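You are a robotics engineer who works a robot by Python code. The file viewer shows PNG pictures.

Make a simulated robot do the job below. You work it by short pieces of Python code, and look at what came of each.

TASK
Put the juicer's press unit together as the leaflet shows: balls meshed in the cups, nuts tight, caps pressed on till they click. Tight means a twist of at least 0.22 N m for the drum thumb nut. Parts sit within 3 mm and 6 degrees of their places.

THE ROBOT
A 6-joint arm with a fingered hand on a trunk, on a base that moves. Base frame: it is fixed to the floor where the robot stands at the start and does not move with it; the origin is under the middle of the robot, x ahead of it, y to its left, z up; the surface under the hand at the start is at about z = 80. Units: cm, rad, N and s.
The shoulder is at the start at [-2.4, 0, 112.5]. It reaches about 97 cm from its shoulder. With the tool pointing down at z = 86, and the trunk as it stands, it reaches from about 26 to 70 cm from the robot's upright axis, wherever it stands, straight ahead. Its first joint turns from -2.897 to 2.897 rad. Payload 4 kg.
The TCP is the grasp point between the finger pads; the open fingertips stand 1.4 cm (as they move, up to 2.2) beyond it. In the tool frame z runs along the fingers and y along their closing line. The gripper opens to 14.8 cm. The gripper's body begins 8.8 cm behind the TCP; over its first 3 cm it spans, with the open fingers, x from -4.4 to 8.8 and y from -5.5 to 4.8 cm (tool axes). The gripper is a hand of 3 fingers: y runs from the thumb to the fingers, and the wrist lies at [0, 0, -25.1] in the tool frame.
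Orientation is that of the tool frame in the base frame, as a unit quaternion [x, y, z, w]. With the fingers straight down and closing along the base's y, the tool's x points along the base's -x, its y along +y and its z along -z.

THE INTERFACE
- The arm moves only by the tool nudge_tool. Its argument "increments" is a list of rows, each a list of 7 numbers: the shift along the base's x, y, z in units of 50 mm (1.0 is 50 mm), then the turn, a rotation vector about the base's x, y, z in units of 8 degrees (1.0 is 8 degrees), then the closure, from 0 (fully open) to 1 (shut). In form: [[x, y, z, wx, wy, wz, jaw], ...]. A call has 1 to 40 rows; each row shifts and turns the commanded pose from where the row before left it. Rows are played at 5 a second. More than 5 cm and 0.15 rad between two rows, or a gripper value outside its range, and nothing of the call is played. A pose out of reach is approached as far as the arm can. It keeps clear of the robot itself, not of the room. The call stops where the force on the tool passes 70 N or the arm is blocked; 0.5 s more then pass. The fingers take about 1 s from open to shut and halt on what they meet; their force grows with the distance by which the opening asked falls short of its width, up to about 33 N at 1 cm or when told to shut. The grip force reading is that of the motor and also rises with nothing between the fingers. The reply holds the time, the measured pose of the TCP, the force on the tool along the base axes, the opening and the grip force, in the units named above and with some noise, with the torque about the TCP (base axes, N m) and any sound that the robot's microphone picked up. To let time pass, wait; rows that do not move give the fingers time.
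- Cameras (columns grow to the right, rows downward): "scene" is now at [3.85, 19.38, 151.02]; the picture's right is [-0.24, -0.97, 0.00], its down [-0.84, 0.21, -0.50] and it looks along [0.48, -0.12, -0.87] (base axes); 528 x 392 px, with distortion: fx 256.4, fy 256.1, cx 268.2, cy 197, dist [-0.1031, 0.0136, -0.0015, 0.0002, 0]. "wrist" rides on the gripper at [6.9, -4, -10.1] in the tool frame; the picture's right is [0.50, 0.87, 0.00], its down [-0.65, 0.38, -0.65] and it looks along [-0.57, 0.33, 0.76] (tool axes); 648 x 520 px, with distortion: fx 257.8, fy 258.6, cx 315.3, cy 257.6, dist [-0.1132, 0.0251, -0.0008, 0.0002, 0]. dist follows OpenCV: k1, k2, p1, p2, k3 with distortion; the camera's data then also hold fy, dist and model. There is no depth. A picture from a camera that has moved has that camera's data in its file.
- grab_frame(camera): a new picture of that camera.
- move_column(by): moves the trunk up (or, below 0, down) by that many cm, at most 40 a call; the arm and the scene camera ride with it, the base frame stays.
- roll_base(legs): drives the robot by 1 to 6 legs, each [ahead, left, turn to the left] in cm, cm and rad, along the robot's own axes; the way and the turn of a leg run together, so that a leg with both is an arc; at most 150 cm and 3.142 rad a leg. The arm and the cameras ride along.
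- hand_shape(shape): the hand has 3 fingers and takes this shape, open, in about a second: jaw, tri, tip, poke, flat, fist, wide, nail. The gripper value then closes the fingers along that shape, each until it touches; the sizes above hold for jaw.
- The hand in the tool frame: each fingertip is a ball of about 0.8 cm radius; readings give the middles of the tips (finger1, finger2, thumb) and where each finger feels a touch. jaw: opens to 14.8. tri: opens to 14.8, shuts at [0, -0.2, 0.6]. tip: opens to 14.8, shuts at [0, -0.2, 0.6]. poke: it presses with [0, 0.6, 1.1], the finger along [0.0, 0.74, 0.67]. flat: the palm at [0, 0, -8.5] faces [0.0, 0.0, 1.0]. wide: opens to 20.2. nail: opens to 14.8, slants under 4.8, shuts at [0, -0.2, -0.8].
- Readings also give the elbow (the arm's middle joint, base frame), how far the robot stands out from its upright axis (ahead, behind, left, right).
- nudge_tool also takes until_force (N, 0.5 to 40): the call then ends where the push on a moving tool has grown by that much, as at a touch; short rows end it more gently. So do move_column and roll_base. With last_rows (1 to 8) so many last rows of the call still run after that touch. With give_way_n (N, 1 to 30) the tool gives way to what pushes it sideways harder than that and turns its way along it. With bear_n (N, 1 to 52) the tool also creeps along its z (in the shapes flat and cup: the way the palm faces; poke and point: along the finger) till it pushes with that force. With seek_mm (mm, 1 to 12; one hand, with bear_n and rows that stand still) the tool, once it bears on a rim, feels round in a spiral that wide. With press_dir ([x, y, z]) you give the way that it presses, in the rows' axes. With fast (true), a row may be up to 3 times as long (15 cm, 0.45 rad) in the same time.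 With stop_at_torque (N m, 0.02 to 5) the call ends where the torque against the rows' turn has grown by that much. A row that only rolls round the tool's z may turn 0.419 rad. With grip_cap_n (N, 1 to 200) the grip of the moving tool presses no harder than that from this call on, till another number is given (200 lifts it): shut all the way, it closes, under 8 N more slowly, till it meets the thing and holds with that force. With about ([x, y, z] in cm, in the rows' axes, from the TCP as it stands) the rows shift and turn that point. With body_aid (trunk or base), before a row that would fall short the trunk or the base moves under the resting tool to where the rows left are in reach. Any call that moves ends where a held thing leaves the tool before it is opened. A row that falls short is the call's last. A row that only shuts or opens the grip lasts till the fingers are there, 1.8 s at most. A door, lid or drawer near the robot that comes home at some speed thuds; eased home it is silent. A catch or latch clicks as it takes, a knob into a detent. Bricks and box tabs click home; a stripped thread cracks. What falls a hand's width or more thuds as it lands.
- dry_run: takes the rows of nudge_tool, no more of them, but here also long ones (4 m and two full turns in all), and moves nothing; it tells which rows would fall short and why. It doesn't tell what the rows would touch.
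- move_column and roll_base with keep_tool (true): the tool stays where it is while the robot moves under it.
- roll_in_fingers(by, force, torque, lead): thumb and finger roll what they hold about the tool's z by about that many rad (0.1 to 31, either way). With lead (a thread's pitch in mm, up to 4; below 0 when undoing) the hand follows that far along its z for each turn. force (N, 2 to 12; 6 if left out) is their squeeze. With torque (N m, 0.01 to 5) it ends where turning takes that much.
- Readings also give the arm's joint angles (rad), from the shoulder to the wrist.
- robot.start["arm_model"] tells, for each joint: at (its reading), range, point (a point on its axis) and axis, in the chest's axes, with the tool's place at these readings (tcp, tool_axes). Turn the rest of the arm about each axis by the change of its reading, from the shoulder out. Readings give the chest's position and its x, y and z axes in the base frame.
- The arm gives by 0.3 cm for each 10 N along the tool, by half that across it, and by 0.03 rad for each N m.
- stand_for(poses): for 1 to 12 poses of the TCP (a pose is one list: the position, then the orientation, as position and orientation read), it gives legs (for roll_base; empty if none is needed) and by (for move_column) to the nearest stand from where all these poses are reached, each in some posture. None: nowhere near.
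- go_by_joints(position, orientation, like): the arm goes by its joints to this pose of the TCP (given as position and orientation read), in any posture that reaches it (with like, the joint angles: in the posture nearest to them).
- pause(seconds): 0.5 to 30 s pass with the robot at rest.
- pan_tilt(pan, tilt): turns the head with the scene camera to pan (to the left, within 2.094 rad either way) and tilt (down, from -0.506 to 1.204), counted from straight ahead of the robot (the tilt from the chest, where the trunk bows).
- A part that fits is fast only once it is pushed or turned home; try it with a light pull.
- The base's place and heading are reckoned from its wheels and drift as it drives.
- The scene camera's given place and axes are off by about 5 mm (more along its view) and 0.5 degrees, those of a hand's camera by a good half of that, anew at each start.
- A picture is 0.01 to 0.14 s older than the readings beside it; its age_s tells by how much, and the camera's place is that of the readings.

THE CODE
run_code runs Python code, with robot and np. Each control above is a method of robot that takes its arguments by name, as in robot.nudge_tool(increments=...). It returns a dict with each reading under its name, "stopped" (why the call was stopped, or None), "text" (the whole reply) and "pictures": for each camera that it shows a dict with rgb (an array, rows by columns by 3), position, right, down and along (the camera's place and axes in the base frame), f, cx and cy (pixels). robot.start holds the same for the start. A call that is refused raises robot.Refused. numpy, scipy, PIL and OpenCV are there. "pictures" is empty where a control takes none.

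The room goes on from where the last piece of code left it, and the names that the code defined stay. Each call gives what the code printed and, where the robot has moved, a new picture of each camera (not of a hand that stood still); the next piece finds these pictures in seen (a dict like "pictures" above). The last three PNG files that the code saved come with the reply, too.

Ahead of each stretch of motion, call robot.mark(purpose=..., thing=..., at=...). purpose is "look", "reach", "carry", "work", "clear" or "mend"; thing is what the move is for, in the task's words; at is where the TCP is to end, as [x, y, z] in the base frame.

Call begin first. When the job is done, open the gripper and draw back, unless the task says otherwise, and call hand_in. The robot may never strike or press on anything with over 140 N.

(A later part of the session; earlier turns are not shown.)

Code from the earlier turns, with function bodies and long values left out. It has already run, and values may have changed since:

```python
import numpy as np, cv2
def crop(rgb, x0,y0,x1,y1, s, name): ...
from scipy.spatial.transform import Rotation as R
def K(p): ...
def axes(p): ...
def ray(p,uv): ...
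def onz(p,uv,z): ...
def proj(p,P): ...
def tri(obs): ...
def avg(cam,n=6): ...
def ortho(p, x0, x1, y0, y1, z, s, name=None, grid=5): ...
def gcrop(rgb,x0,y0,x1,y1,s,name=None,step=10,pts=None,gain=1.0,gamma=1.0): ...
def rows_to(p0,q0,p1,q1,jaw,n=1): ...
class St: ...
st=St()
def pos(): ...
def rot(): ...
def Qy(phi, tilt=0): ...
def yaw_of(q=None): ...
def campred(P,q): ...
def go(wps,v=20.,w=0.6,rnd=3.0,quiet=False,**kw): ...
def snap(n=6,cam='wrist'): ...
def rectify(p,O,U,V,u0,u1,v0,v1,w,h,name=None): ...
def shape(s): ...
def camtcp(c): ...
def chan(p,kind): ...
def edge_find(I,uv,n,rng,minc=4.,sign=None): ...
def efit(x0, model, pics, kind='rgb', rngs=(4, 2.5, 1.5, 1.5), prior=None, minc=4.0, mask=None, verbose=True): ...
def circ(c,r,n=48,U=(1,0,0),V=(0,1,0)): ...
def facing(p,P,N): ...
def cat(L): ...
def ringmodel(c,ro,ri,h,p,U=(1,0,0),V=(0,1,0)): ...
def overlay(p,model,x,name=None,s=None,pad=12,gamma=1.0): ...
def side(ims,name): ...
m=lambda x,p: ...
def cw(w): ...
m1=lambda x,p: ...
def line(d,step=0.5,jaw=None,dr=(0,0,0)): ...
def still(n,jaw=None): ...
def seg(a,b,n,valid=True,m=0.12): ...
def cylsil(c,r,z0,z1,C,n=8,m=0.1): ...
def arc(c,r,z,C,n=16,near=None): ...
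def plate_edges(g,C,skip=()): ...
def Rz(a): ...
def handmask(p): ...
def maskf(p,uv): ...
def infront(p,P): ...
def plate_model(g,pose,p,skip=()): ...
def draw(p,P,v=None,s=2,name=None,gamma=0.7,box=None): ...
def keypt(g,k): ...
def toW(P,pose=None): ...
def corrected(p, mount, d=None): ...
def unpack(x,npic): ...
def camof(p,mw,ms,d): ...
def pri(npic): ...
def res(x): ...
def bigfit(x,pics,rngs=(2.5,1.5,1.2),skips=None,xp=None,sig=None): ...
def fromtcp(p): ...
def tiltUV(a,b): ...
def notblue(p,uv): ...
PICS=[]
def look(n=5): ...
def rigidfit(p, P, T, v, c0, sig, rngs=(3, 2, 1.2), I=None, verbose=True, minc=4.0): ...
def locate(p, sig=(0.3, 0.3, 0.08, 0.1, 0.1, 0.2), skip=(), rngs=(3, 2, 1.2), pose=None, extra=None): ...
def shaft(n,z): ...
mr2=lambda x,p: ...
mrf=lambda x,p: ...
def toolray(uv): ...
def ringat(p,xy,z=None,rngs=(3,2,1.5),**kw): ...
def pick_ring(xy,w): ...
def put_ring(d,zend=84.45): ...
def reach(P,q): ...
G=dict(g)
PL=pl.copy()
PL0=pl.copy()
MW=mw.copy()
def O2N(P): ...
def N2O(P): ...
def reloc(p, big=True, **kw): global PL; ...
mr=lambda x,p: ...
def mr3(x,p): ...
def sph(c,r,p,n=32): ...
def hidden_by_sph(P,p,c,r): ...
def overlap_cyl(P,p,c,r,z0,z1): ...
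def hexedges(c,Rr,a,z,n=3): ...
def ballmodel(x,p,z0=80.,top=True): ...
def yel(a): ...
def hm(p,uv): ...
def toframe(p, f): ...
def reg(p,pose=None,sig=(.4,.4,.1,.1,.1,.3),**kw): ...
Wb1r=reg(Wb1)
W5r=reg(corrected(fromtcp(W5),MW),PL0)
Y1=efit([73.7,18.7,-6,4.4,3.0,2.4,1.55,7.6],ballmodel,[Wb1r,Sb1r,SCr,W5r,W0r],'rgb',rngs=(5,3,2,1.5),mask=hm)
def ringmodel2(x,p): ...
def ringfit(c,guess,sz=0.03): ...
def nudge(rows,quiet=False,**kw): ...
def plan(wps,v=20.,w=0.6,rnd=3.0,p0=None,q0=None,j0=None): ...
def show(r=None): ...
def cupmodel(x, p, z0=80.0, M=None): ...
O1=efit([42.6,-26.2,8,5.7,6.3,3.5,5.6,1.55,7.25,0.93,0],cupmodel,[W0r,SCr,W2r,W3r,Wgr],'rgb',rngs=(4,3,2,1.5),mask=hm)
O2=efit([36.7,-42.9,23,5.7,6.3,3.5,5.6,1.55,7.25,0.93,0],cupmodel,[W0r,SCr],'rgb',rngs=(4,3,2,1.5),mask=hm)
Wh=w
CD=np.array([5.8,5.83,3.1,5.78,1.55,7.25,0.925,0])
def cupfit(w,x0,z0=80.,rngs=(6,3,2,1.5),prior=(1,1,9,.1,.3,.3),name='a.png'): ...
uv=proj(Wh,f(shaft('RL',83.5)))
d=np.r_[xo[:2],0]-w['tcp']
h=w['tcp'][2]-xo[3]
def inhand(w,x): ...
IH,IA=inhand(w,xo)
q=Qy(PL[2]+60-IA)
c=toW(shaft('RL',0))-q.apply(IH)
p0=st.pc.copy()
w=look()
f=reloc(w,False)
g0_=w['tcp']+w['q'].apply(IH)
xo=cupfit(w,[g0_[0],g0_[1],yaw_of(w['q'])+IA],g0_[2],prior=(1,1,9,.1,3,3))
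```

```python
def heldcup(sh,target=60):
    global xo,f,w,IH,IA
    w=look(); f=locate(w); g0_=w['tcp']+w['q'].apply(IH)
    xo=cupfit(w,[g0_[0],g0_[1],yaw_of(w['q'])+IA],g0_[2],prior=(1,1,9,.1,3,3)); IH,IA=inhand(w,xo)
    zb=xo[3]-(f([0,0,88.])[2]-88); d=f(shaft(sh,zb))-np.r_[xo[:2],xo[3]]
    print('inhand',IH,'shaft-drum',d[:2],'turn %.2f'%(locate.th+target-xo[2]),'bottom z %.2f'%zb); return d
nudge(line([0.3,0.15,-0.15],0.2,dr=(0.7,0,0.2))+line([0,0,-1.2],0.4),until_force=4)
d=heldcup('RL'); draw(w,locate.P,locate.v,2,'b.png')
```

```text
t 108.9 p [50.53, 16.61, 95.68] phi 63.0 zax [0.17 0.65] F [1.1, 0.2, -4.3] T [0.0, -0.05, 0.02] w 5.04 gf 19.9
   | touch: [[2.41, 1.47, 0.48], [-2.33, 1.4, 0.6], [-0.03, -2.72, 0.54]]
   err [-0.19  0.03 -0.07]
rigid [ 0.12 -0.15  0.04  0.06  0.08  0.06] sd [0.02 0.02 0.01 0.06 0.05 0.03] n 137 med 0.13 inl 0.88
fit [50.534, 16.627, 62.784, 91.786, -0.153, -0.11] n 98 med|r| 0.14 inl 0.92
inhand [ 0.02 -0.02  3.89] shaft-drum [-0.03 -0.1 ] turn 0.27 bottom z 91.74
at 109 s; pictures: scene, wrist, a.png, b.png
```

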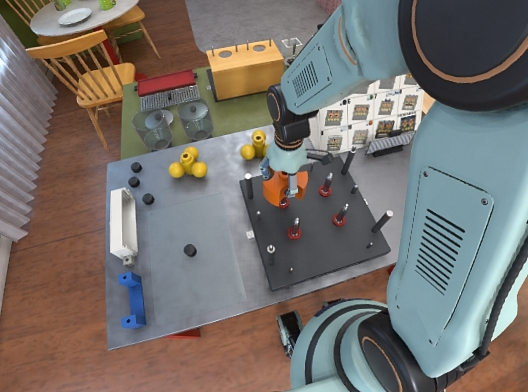

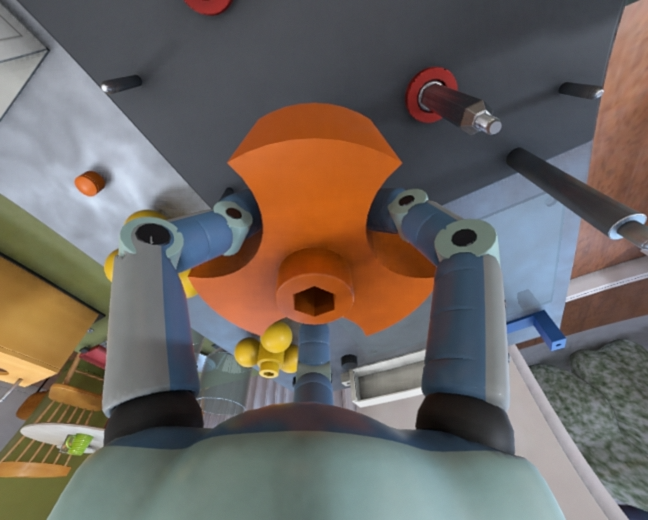

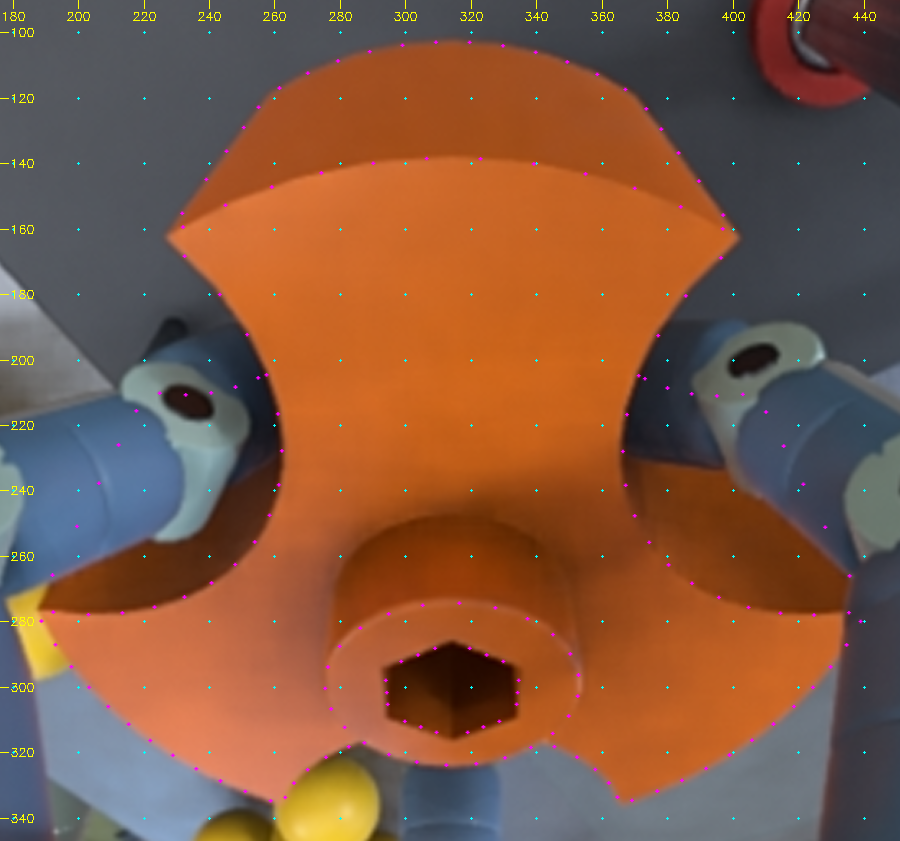

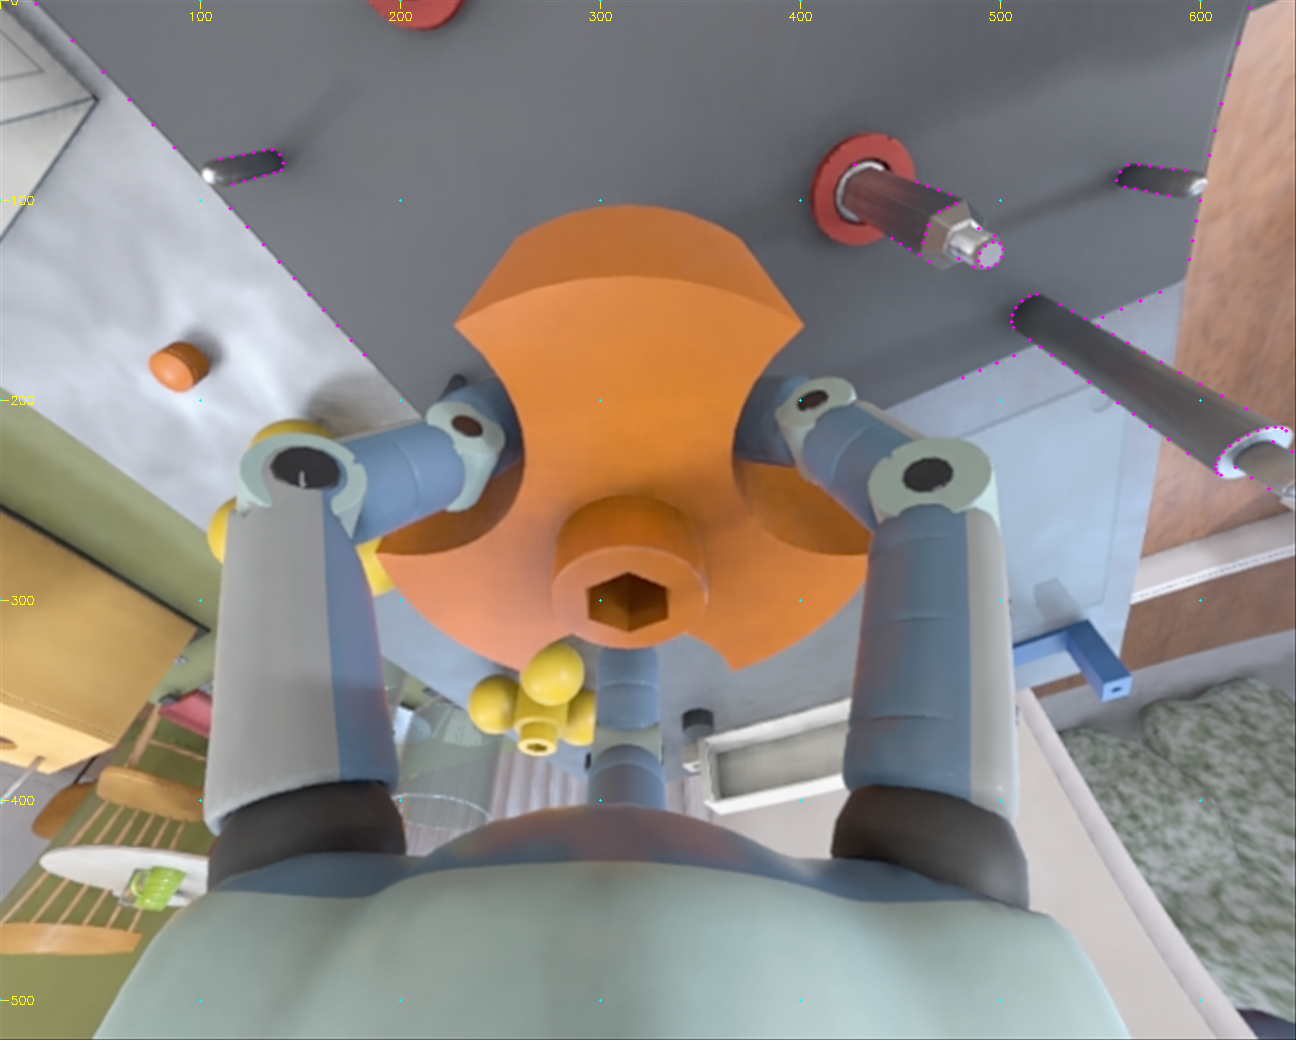

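```python
nudge(line([-0.03,-0.07,-0.3],0.3,dr=(0,0,0.2))+line([0,0,-1.2],0.3)+line([0,0,-6.9],0.5),until_force=10)
d=heldcup('RL')
```

```text
t 113.6 p [50.56, 16.43, 88.05] phi 63.0 zax [0.28 0.68] F [0.1, -0.8, -0.8] T [-0.01, 0.01, 0.02] w 5.03 gf 20.5
   | touch: [[2.25, 1.56, 0.48], [-2.25, 1.51, 0.61], [0.02, -2.63, 0.51]]
   | stopped in row 20: the force on the tool changed by as much as was asked; the commanded pose now lies on the row's line, as far along as the tool got
   err [-0.13 -0.08  0.  ]
rigid [ 0.11 -0.17 -0.03  0.03 -0.01 -0.02] sd [0.02 0.01 0.02 0.09 0.09 0.04] n 45 med 0.18 inl 0.96
fit [50.549, 16.49, 62.723, 84.18, -0.195, -0.064] n 98 med|r| 0.17 inl 0.89
inhand [0.02 0.03 3.87] shaft-drum [-0.05  0.01] turn 0.25 bottom z 84.22
at 114 s; pictures: scene, wrist, a.png
```

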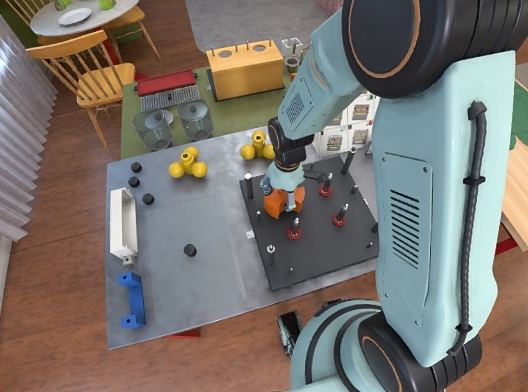

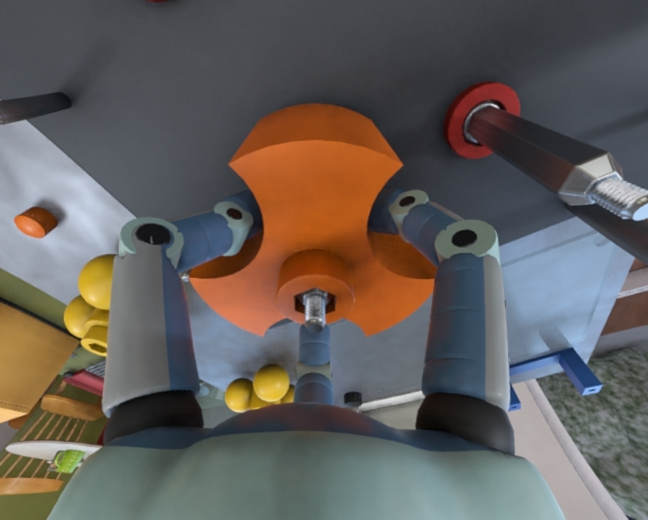

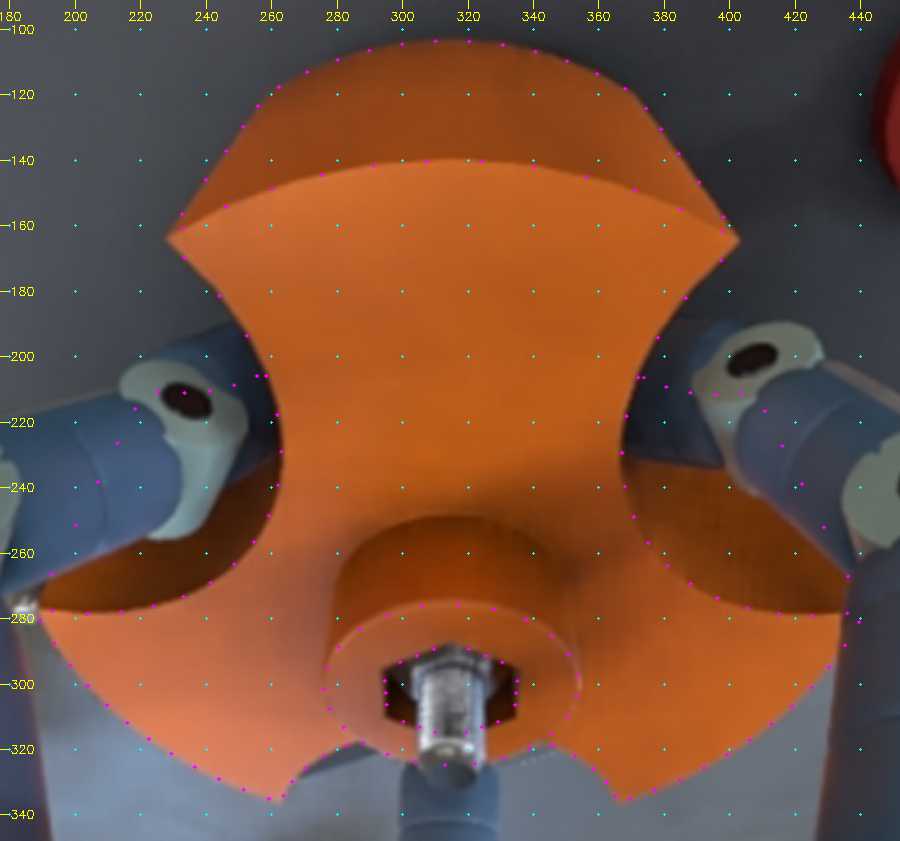

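```python
robot.mark(purpose='clear',thing='cup drum 1',at=[50.6,16.5,97])
p0=st.pc.copy()
nudge(still(2,cw(7.0))+plan([(p0+[0,0,9.0],Qy(63))],v=18,j0=cw(7.0)))
w=look(); f=reloc(w,False); s_=f(shaft('RL',83.85)); xo=cupfit(w,[s_[0],s_[1],63],s_[2],prior=(1,1,9,.5,1,1)); print(s_)
```

```text
t 116.0 p [50.63, 16.42, 96.97] phi 63.1 zax [-0.03  0.11] F [0.3, 0.4, 0.2] T [0.01, -0.03, -0.01] w 7.19 gf 0.0
   err [-0.06 -0.09 -0.08]
rigid [ 0.2  -0.27 -0.03 -0.03 -0.05  0.2 ] sd [0.02 0.02 0.01 0.06 0.05 0.03] n 184 med 0.16 inl 0.85
PL [45.89  9.33  3.19] dz -0.03
fit [50.599, 16.408, 62.987, 84.192, -0.219, 0.102] n 128 med|r| 0.20 inl 0.88
[50.6  16.39 83.82]
at 116 s; pictures: scene, wrist, a.png
```

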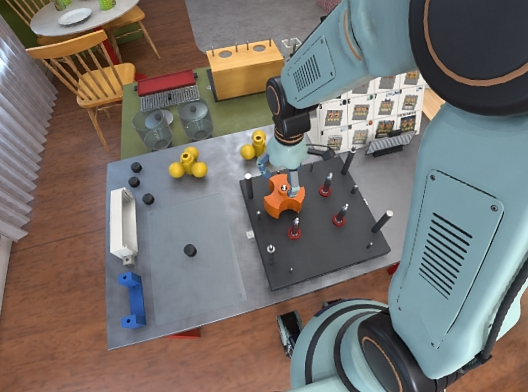

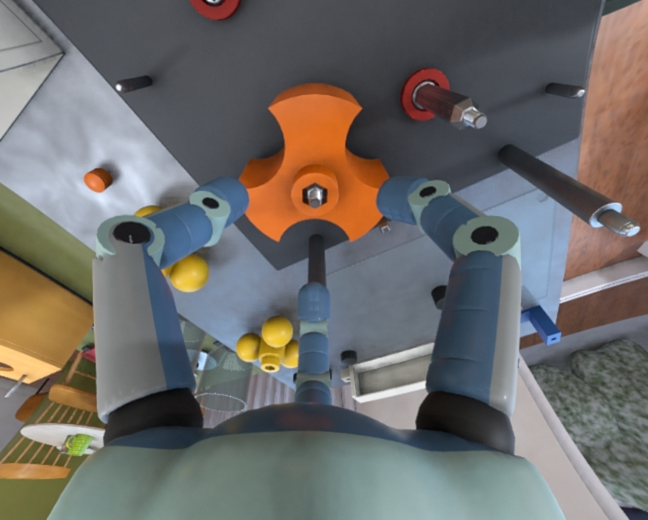

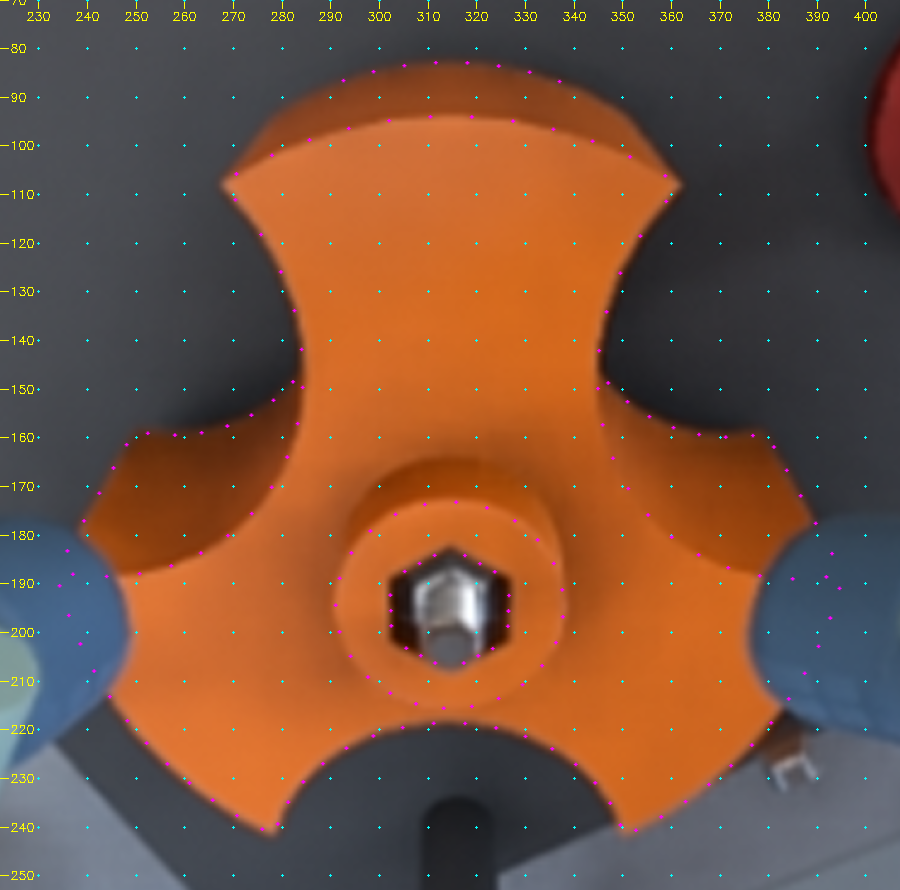

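```python
print(len(PICS),[(i,p['tcp'].round(0).tolist()) for i,p in enumerate(PICS)][8:])
def ringseat(pic,sh,pose=None):
    c=reg(pic,pose); s_=toW(shaft(sh,83.4))
    def m(x,p):
        L=[]; P,T,N=circ([s_[0]+x[0],s_[1]+x[1],x[3]],1.87,48); L.append((P,T,np.ones(48,bool)))
        P,T,N=circ([s_[0]+x[0],s_[1]+x[1],x[2]],1.87,48); L.append((P,T,facing(p,P,N)>0.15))
        P,T,v=cat(L); return P,T,v&~overlap_cyl(P,p,s_,1.0,84.5,92)
    x=efit([0,0,83.45,84.05],m,[c],'rgb',rngs=(3,2,1.5),mask=hm); return overlay(c,m,x,s=6,pad=20,gamma=0.7)
side([ringseat(PICS[-2],'FL'),ringseat(PICS[6],'RR',PL0)],'a.png')
p=corrected(fromtcp(PICS[6]),MW); gcrop(p['rgb'],530,100,648,220,8,'b.png',gamma=0.6)
```

```text
30 [(8, [54.0, 13.0, 97.0]), (9, [68.0, 7.0, 84.0]), (10, [68.0, 7.0, 84.0]), (11, [40.0, 16.0, 95.0]), (12, [40.0, 16.0, 92.0]), (13, [40.0, 16.0, 92.0]), (14, [40.0, 16.0, 92.0]), (15, [40.0, 16.0, 94.0]), (16, [40.0, 16.0, 92.0]), (17, [40.0, 16.0, 86.0]), (18, [40.0, 16.0, 86.0]), (19, [81.0, 7.0, 84.0]), (20, [51.0, 16.0, 95.0]), (21, [51.0, 17.0, 93.0]), (22, [50.0, 17.0, 85.0]), (23, [50.0, 17.0, 97.0]), (24, [43.0, -26.0, 87.0]), (25, [43.0, -26.0, 84.0]), (26, [50.0, 16.0, 97.0]), (27, [51.0, 17.0, 96.0]), (28, [51.0, 16.0, 88.0]), (29, [51.0, 16.0, 97.0])]
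rigid [-0.07  0.08 -0.08  0.02 -0.01 -0.17] sd [0.02 0.02 0.02 0.09 0.08 0.05] n 48 med 0.14 inl 0.88
fit [0.061, -0.063, 83.501, 84.147] n 53 med|r| 0.15 inl 0.92
rigid [-0.01 -0.17  0.03 -0.05 -0.06  0.01] sd [0.01 0.02 0.01 0.06 0.06 0.05] n 70 med 0.28 inl 0.76
fit [-0.069, -0.214, 83.26, 83.951] n 33 med|r| 0.13 inl 0.97
at 116 s; pictures: a.png, b.png
```

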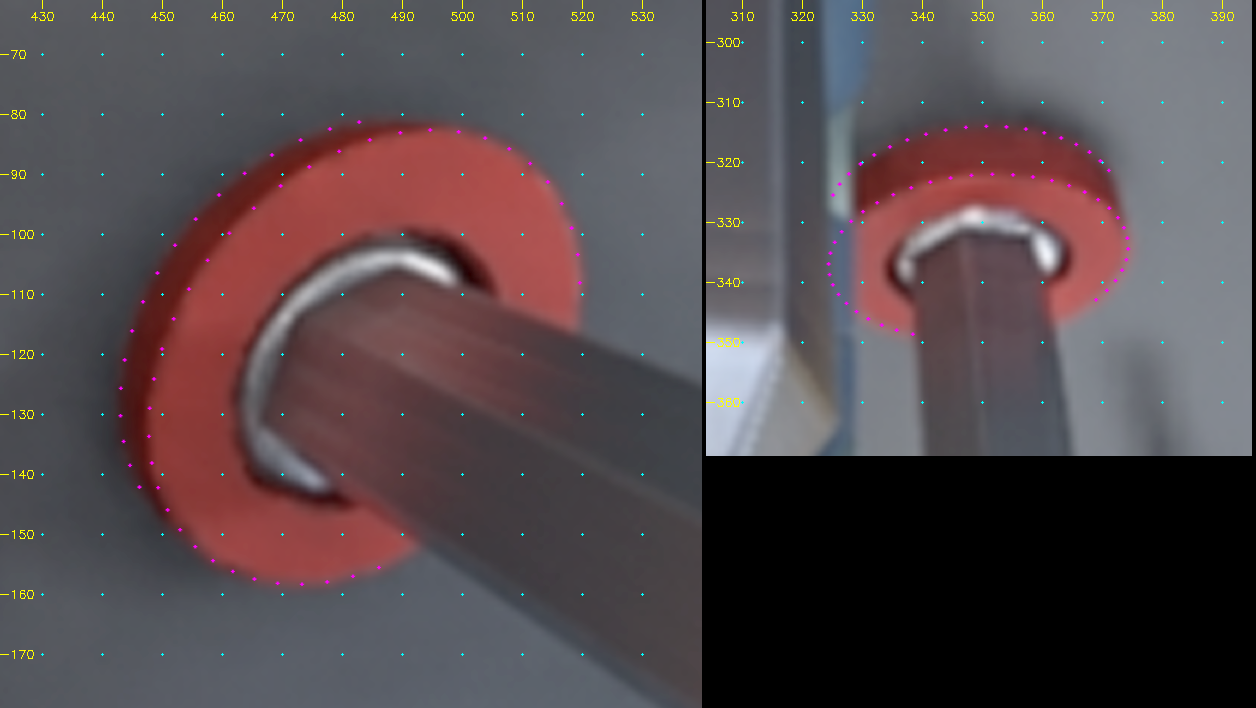

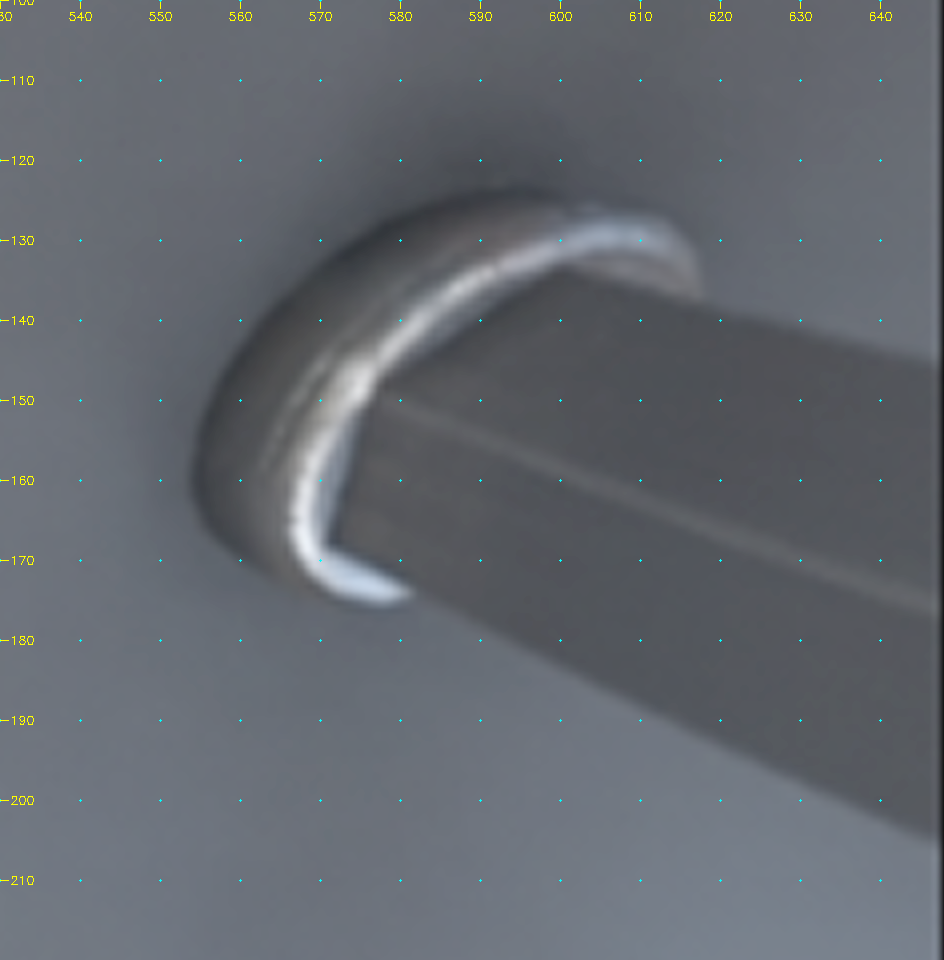

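```python
PL=np.array([45.75,9.38,3.0])
q=Qy(O2[2]); c=O2[:2]+[0.1,0]
robot.mark(purpose='reach',thing='cup drum 2',at=[c[0],c[1],83.8])
go([([47,0,99],Qy(50)),([39,-33,98],q,cw(7.6)),([c[0],c[1],92],q),([c[0],c[1],87.6],q)],v=24,rnd=2.5)
w=look(); xo=cupfit(w,O2); print(inhand(w,xo))
```

```text
t 119.9 p [36.38, -42.67, 87.53] phi 23.5 zax [-0.1   0.24] F [-0.5, 0.7, 0.2] T [-0.02, 0.02, 0.01] w 7.73 gf 0.1
   err [-0.38  0.04 -0.07]
fit [36.725, -42.722, 23.437, 79.983, -0.144, 0.186] n 144 med|r| 0.18 inl 0.90
(array([-0.37, -0.04,  7.55]), np.float64(-0.02484223099465055))
at 120 s; pictures: scene, wrist, a.png
```

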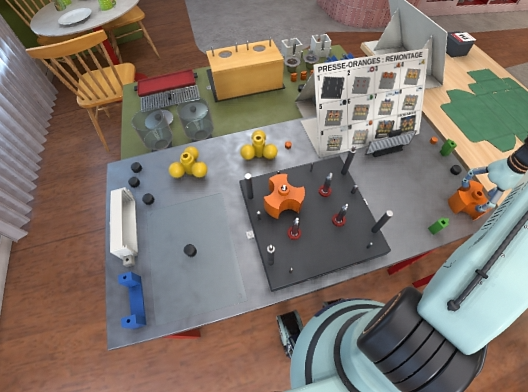

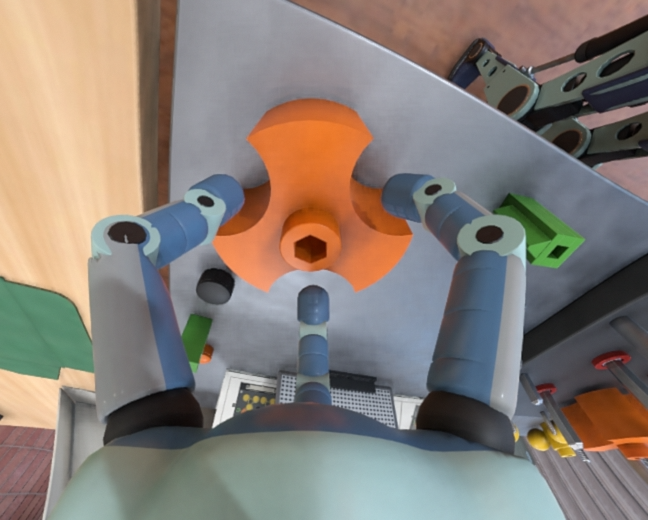

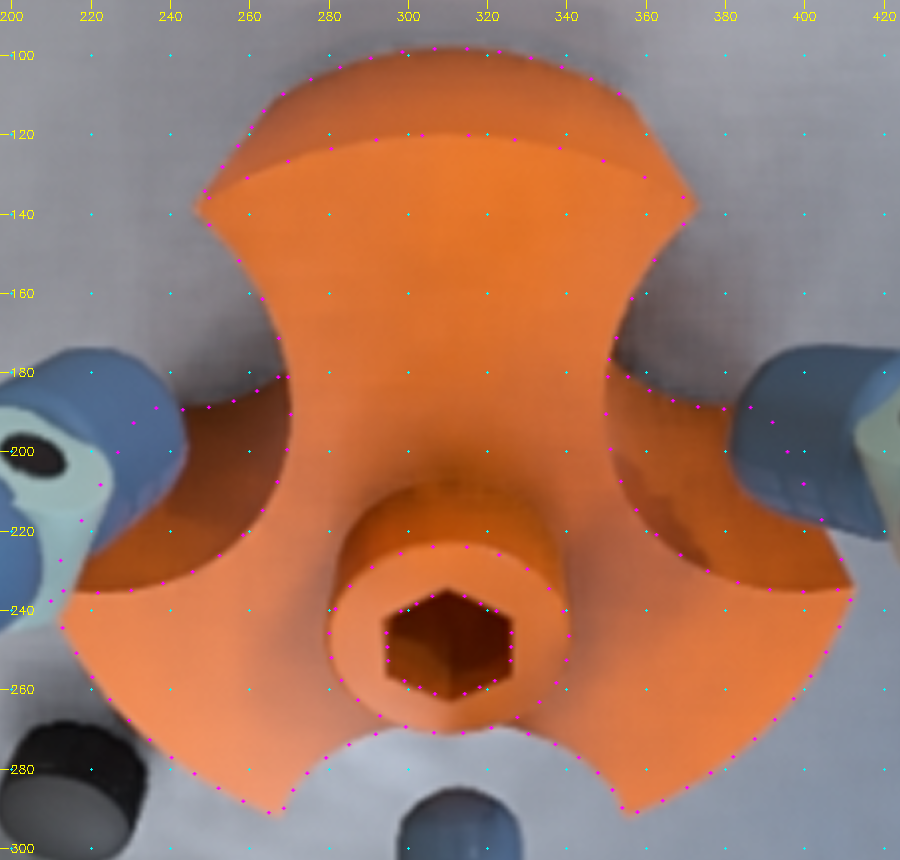

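```python
Wo2=w; st.pc=st.pc+[-0.18,0,-0.05]
d=np.r_[xo[:2],0]-w['tcp']; h=w['tcp'][2]-xo[3]
go([(st.pc+[d[0]*0.85,d[1],-1.5],None),(st.pc+[d[0]*0.85,d[1],3.8-h],None,cw(6.8))],v=10,rnd=0.5,quiet=True)
nudge(still(4,1.0),grip_cap_n=20)
w=look(3); xo=cupfit(w,xo); IH,IA=inhand(w,xo); print(IH,IA)
assert np.hypot(*IH[:2])<0.3 and st.r['grip_force']>15
q=Qy(PL[2]+60-IA); c=toW(shaft('RR',0))-q.apply(IH)
robot.mark(purpose='carry',thing='cup drum 2',at=[c[0],c[1],88.1])
p0=st.pc.copy()
go([(p0+[0,0,8],None),([41,-30,101.5],Qy(35)),([c[0]-1.5,c[1]-2.5,101.5],q),([c[0],c[1],100],q),([c[0],c[1],97.2],q)],v=18,rnd=2)
d=heldcup('RR')
```

```text
t 123.1 p [37.0, -42.92, 83.58] phi 23.5 zax [-0.1   0.24] F [0.2, 0.7, 0.6] T [-0.01, 0.03, -0.02] w 4.95 gf 19.9
   | mean force: [-0.44, 0.08, 0.12]
   | touch: [[2.61, 1.33, 0.49], [-2.39, 1.24, 0.6], [-0.09, -2.59, 0.49]]
   err [ 0.12 -0.16 -0.22]
fit [36.922, -42.789, 23.631, 79.929, 0.019, 0.16] n 95 med|r| 0.17 inl 0.94
[0.08 0.11 3.65] 0.16898378134747105
t 127.6 p [51.53, 2.67, 96.83] phi 62.7 zax [-0.03  0.11] F [0.4, 0.4, -3.8] T [0.03, 0.02, 0.02] w 4.92 gf 20.5
   | touch: [[2.44, 1.5, 0.45], [-2.43, 1.48, 0.53], [0.03, -2.57, 0.47]]
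   err [ 0.21 -0.15 -0.37]
rigid [ 0.03 -0.01 -0.12 -0.04 -0.02  0.11] sd [0.01 0.01 0.02 0.05 0.05 0.03] n 202 med 0.22 inl 0.77
fit [51.497, 2.719, 62.42, 93.16, -0.436, -0.187] n 96 med|r| 0.18 inl 0.92
inhand [0.   0.05 3.67] shaft-drum [-0.27  0.13] turn 0.69 bottom z 93.28
at 128 s; pictures: scene, wrist, a.png
```

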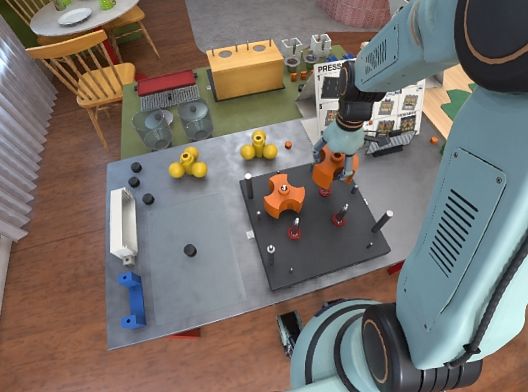

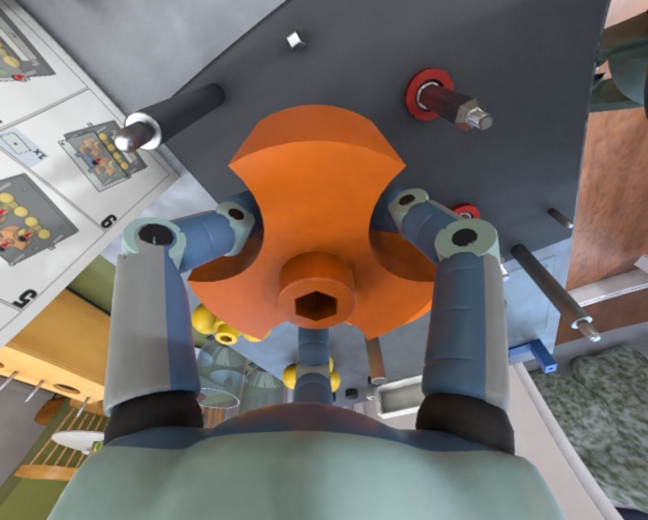

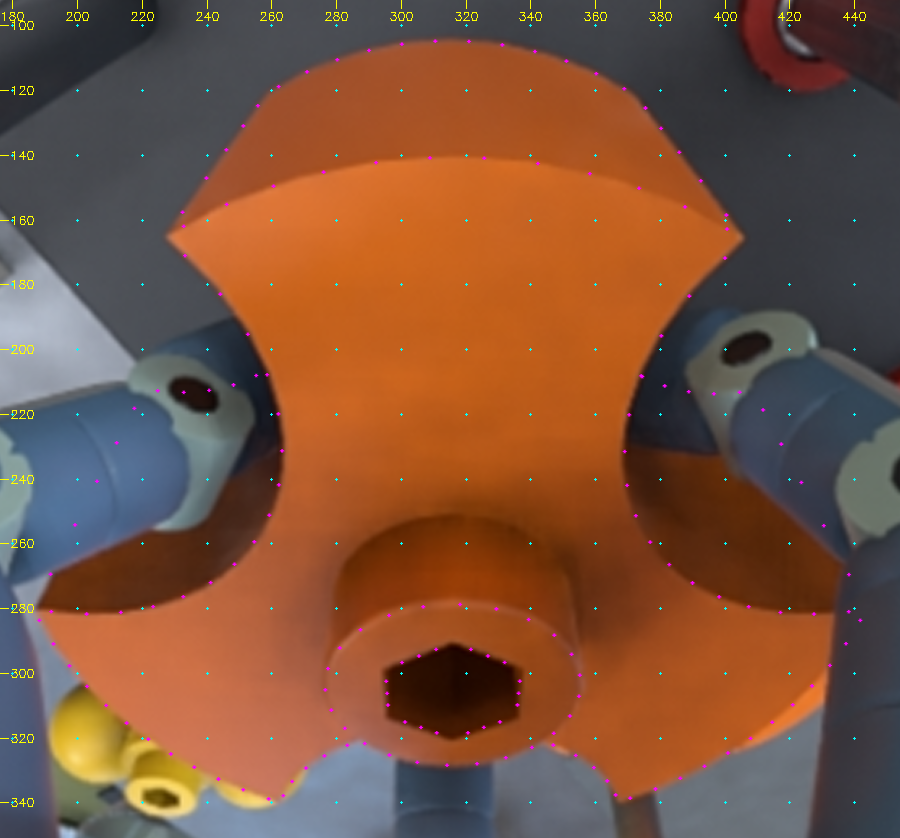

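```python
nudge(line([-0.24,0.1,-0.3],0.25,dr=(0.35,0.15,0.55))+line([0,0,-1.2],0.4),until_force=4,quiet=True)
d=heldcup('RR')
if np.hypot(*d[:2])<0.25:
    nudge(line([0.7*d[0],0.7*d[1],-0.3],0.3)+line([0,0,-1.2],0.3)+line([0,0,-6.6],0.5),until_force=10)
    d=heldcup('RR')
```

```text
rigid [ 0.03  0.11 -0.04 -0.    0.02 -0.01] sd [0.01 0.01 0.02 0.04 0.04 0.03] n 205 med 0.24 inl 0.83
fit [51.195, 2.887, 62.754, 91.826, -0.414, -0.396] n 97 med|r| 0.20 inl 0.91
inhand [-0.    0.04  3.67] shaft-drum [0.02 0.09] turn 0.24 bottom z 91.86
t 133.4 p [51.22, 2.9, 87.95] phi 63.5 zax [-0.02  0.47] F [-0.2, -0.4, 5.0] T [0.04, 0.06, 0.03] w 4.92 gf 19.6
   | touch: [[2.37, 1.43, 0.43], [-2.24, 1.37, 0.51], [-0.01, -2.71, 0.44]]
   err [ 0.12 -0.08  0.35]
rigid [-0.    0.05  0.07 -0.01 -0.01  0.02] sd [0.01 0.01 0.01 0.04 0.06 0.02] n 140 med 0.23 inl 0.83
fit [51.216, 2.902, 63.543, 84.297, -0.144, 0.029] n 98 med|r| 0.16 inl 0.93
inhand [ 0.02 -0.02  3.65] shaft-drum [-0.02  0.01] turn -0.53 bottom z 84.23
at 133 s; pictures: scene, wrist, a.png
```

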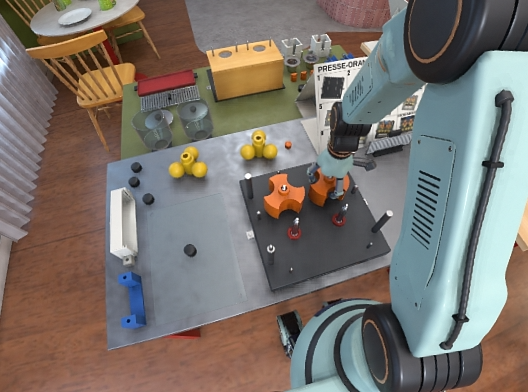

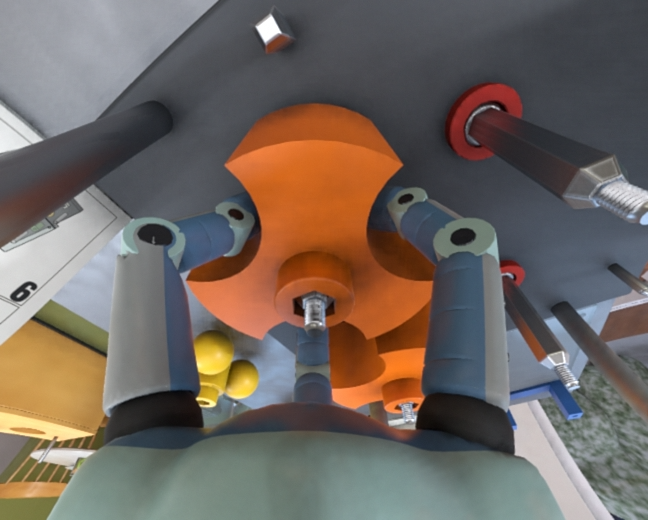

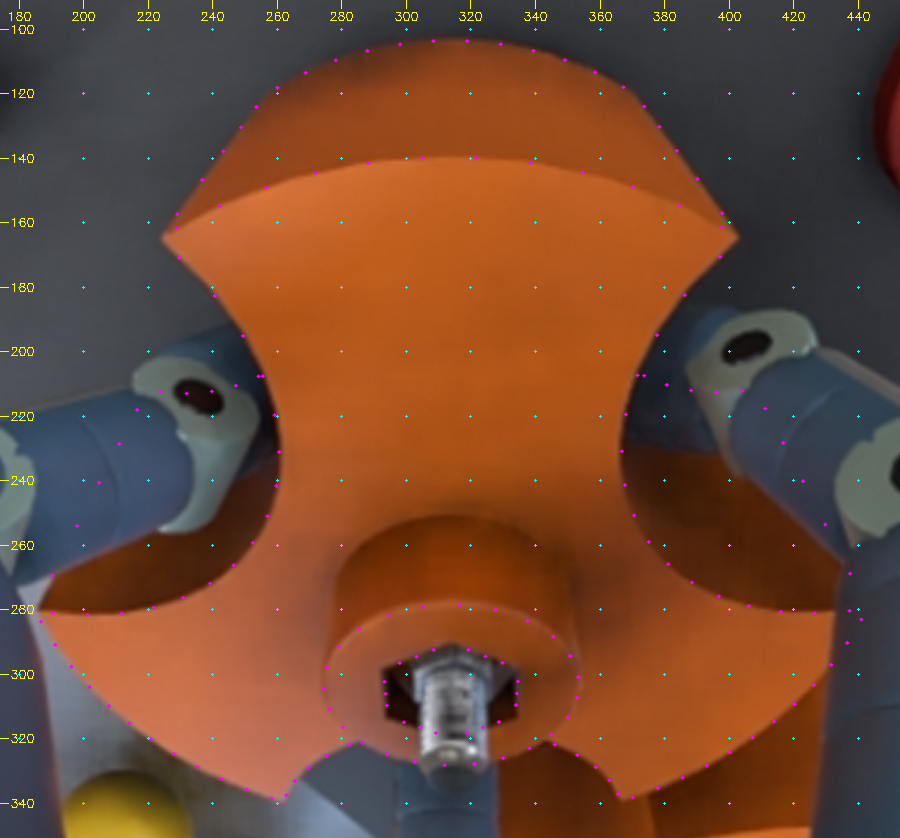

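```python
robot.mark(purpose='clear',thing='cup drum 2',at=[51.2,2.9,97])
st.pc[2]=pos()[2]-0.2
p0=st.pc.copy()
nudge(still(2,cw(7.0))+plan([(p0+[0,0,9.5],Qy(63))],v=18,j0=cw(7.0)),quiet=True)
w=look(); f=reloc(w,False); Wi=w
q=Qy(Y1[2]+60); c=Y1[:2]
robot.mark(purpose='reach',thing='ball drum 1',at=[c[0],c[1],84.5])
go([([60,8,99],None),([c[0]-2,c[1]-1.5,96],q,cw(6.2)),([c[0],c[1],92],q),([c[0],c[1],88.3],q)],v=22,rnd=2.5)
w=look()
def ballmodel2(x,p,z0=80.,M=None):
    cx,cy,a,Rb,zb,rb,rn,zt,Rx,ax,rh,zh=x[:12]; O=np.array([cx,cy,z0]); M=np.eye(3) if M is None else M
    C=(np.asarray(p['position'])-O)@M; pl={'position':C}; L=[]
    B=[np.array([Rb*np.cos(np.radians(a+120*k)),Rb*np.sin(np.radians(a+120*k)),zb]) for k in range(3)]
    def hub(P):
        d=C-P; t=np.linspace(0.0,1,30)[None,:,None]*np.clip((zt-P[:,2])/np.maximum(d[:,2],1e-3),0,1)[:,None,None]; Q=P[:,None]+t*d[:,None]; r=np.hypot(Q[...,0],Q[...,1])
        return (((r<rh+0.1)&(Q[...,2]<zh+0.1))|(r<rn+0.1)).any(1)
    for k in range(3):
        P,T=sph(B[k],rb,pl,40); v=~hub(P)
        for j in range(3):
            if j!=k: v&=~hidden_by_sph(P,pl,B[j],rb)
        L.append((P,T,v))
    P,T,N=circ([0,0,zt],rn,24); L.append((P,T,np.ones(24,bool)))
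    P,T,N=circ([0,0,zh],rh,24); L.append((P,T,facing(pl,P,N)>0))
    L+=hexedges([0,0],Rx,a+ax,zt)
    P,T,v=cat(L); P=P@M.T+O
    return P,T@M.T,v&infront(p,P)
xb=efit([Y1[0],Y1[1],Y1[2],4.4,2.75,2.57,1.55,7.22,0.925,0,2.05,5.8],ballmodel2,[w,Wb1r,W5r],'rgb',rngs=(6,4,2,1.5),mask=hm); overlay(w,ballmodel2,xb,'a.png')
```

```text
rigid [ 0.01  0.12  0.09  0.03 -0.03 -0.02] sd [0.01 0.01 0.02 0.05 0.04 0.03] n 235 med 0.21 inl 0.83
PL [45.76  9.51  2.98] dz 0.09
t 139.8 p [74.03, 18.31, 88.19] phi 47.9 zax [0. 0.] F [0.0, 0.1, 0.9] T [-0.01, -0.02, -0.01] w 6.46 gf 0.1
   err [ 0.   -0.13 -0.11]
fit [74.003, 18.45, -12.081, 4.391, 2.736, 2.579, 1.574, 7.196, 0.94, 0.189, 2.307, 6.118] n 372 med|r| 0.20 inl 0.91
at 140 s; pictures: scene, wrist, a.png
```

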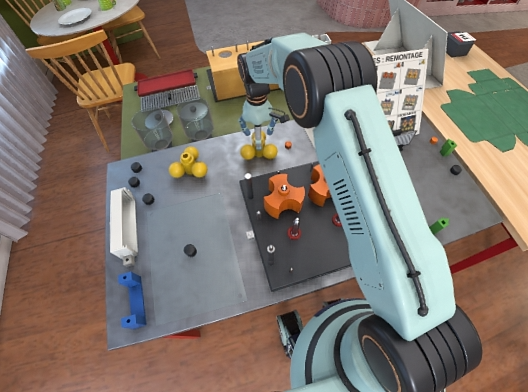

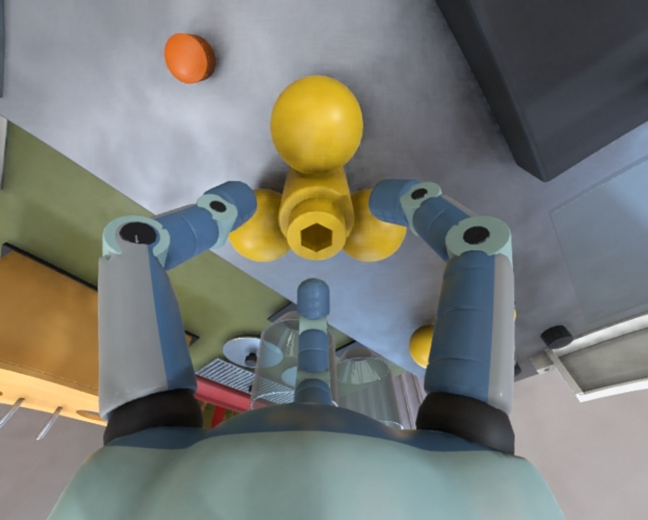

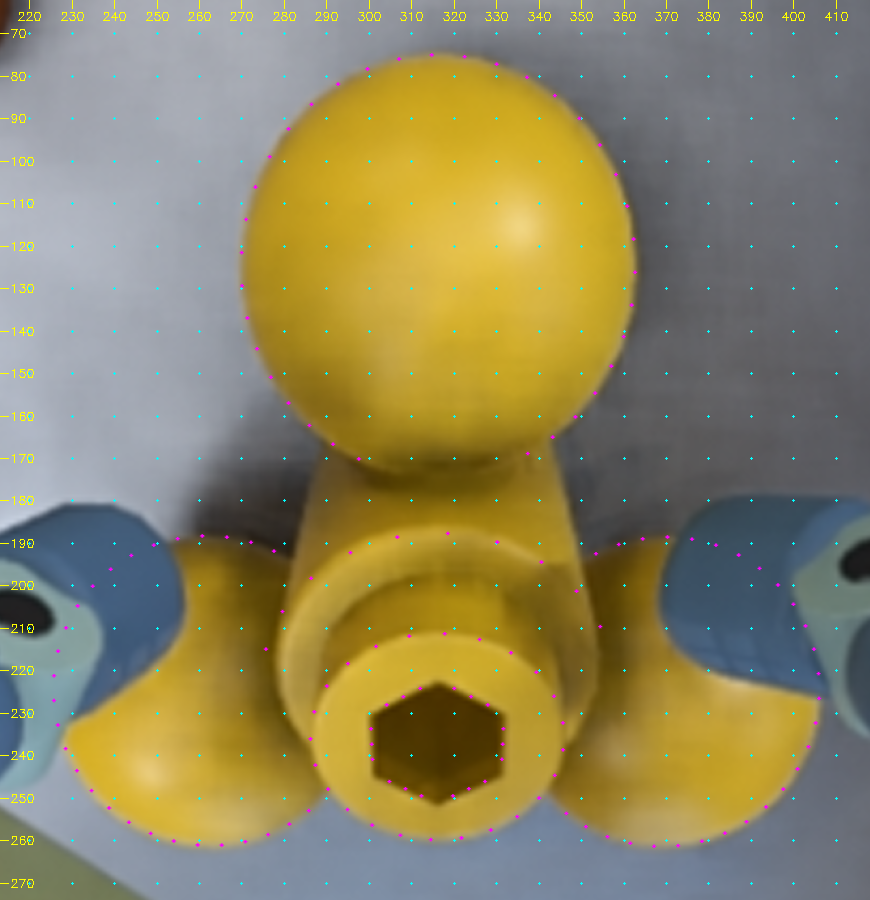

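```python
BD=np.array([4.39,2.74,2.578,1.57,7.2,0.935,0,2.1,5.8])
def ballfit(w,x0,z0=80.,rngs=(6,3,2,1.5),prior=(1,1,9,.1,.3,.3),name='a.png'):
    def m(x,p):
        P,T,v=ballmodel2(np.r_[x[:3],BD],p,x[3],R.from_rotvec(np.radians([x[4],x[5],0])).as_matrix()); v=v.copy(); v[144:168]=False; return P,T,v
    x=efit(np.r_[x0[:3],z0,0,0],m,[w],'rgb',rngs=rngs,mask=hm,prior=prior); overlay(w,m,x,name); return x
def heldball(sh,target=0):
    global xo,f,w,IH,IA
    w=look(); f=locate(w); g0_=w['tcp']+w['q'].apply(IH)
    xo=ballfit(w,[g0_[0],g0_[1],yaw_of(w['q'])+IA],g0_[2],prior=(1,1,9,.1,3,3)); IH,IA=inhand(w,xo)
    zb=xo[3]-(f([0,0,88.])[2]-88); d=f(shaft(sh,zb))-np.r_[xo[:2],xo[3]]
    print('inhand',IH,'shaft-drum',d[:2],'turn %.2f'%(locate.th+target-xo[2]),'bottom z %.2f'%zb); return d
Wy1=w; xo=ballfit(w,xb)
d=np.r_[xo[:2],0]-w['tcp']; h=w['tcp'][2]-xo[3]
go([(st.pc+[d[0]*0.8,d[1]*0.8,-1.5],None),(st.pc+[d[0]*0.8,d[1]*0.8,4.3-h],None,cw(5.6))],v=10,rnd=0.5,quiet=True)
nudge(still(4,1.0),grip_cap_n=20)
w=look(3); xo=ballfit(w,xo); IH,IA=inhand(w,xo); print(IH,IA)
assert np.hypot(*IH[:2])<0.4 and st.r['grip_force']>12
q=Qy(PL[2]-IA); c=toW(shaft('FR',0))-q.apply(IH)
robot.mark(purpose='carry',thing='ball drum 1',at=[c[0],c[1],88.5])
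p0=st.pc.copy()
go([(p0+[0,0,10],None),([66,15,101.5],None),([c[0]+2.5,c[1]+1,101.5],q),([c[0],c[1],100.2],q),([c[0],c[1],93.4+IH[2]],q)],v=18,rnd=2)
d=heldball('FR')
```

```text
fit [73.99, 18.471, -11.884, 80.008, 0.136, 0.024] n 107 med|r| 0.12 inl 0.95
t 142.8 p [74.22, 18.53, 84.1] phi 47.9 zax [0. 0.] F [0.6, 0.3, -0.6] T [-0.05, -0.03, 0.02] w 4.3 gf 20.0
   | mean force: [0.17, 0.12, 0.15]
   | touch: [[2.2, 1.21, 0.55], [-1.78, 1.22, 0.52], [0.22, -2.28, 0.57]]
   err [ 0.22 -0.04 -0.32]
fit [74.105, 18.497, -12.337, 79.937, 0.416, -0.754] n 74 med|r| 0.17 inl 0.91
[0.12 0.   4.16] -60.282397809679765
t 146.7 p [41.16, 2.43, 97.42] phi 63.5 zax [-0.14  0.08] F [0.6, -0.7, -3.4] T [-0.01, 0.0, 0.01] w 4.26 gf 19.9
   | touch: [[2.35, 1.08, 0.53], [-1.62, 1.16, 0.4], [0.22, -2.29, 0.5]]
   err [ 0.03 -0.09 -0.14]
rigid [ 0.03 -0.02  0.02 -0.12  0.06  0.01] sd [0.02 0.01 0.02 0.06 0.07 0.03] n 171 med 0.30 inl 0.82
fit [40.968, 2.289, 6.469, 93.273, 1.05, -0.688] n 77 med|r| 0.16 inl 0.94
inhand [ 0.23 -0.02  4.15] shaft-drum [0.09 0.14] turn -3.48 bottom z 93.27
at 147 s; pictures: scene, wrist, a.png
```

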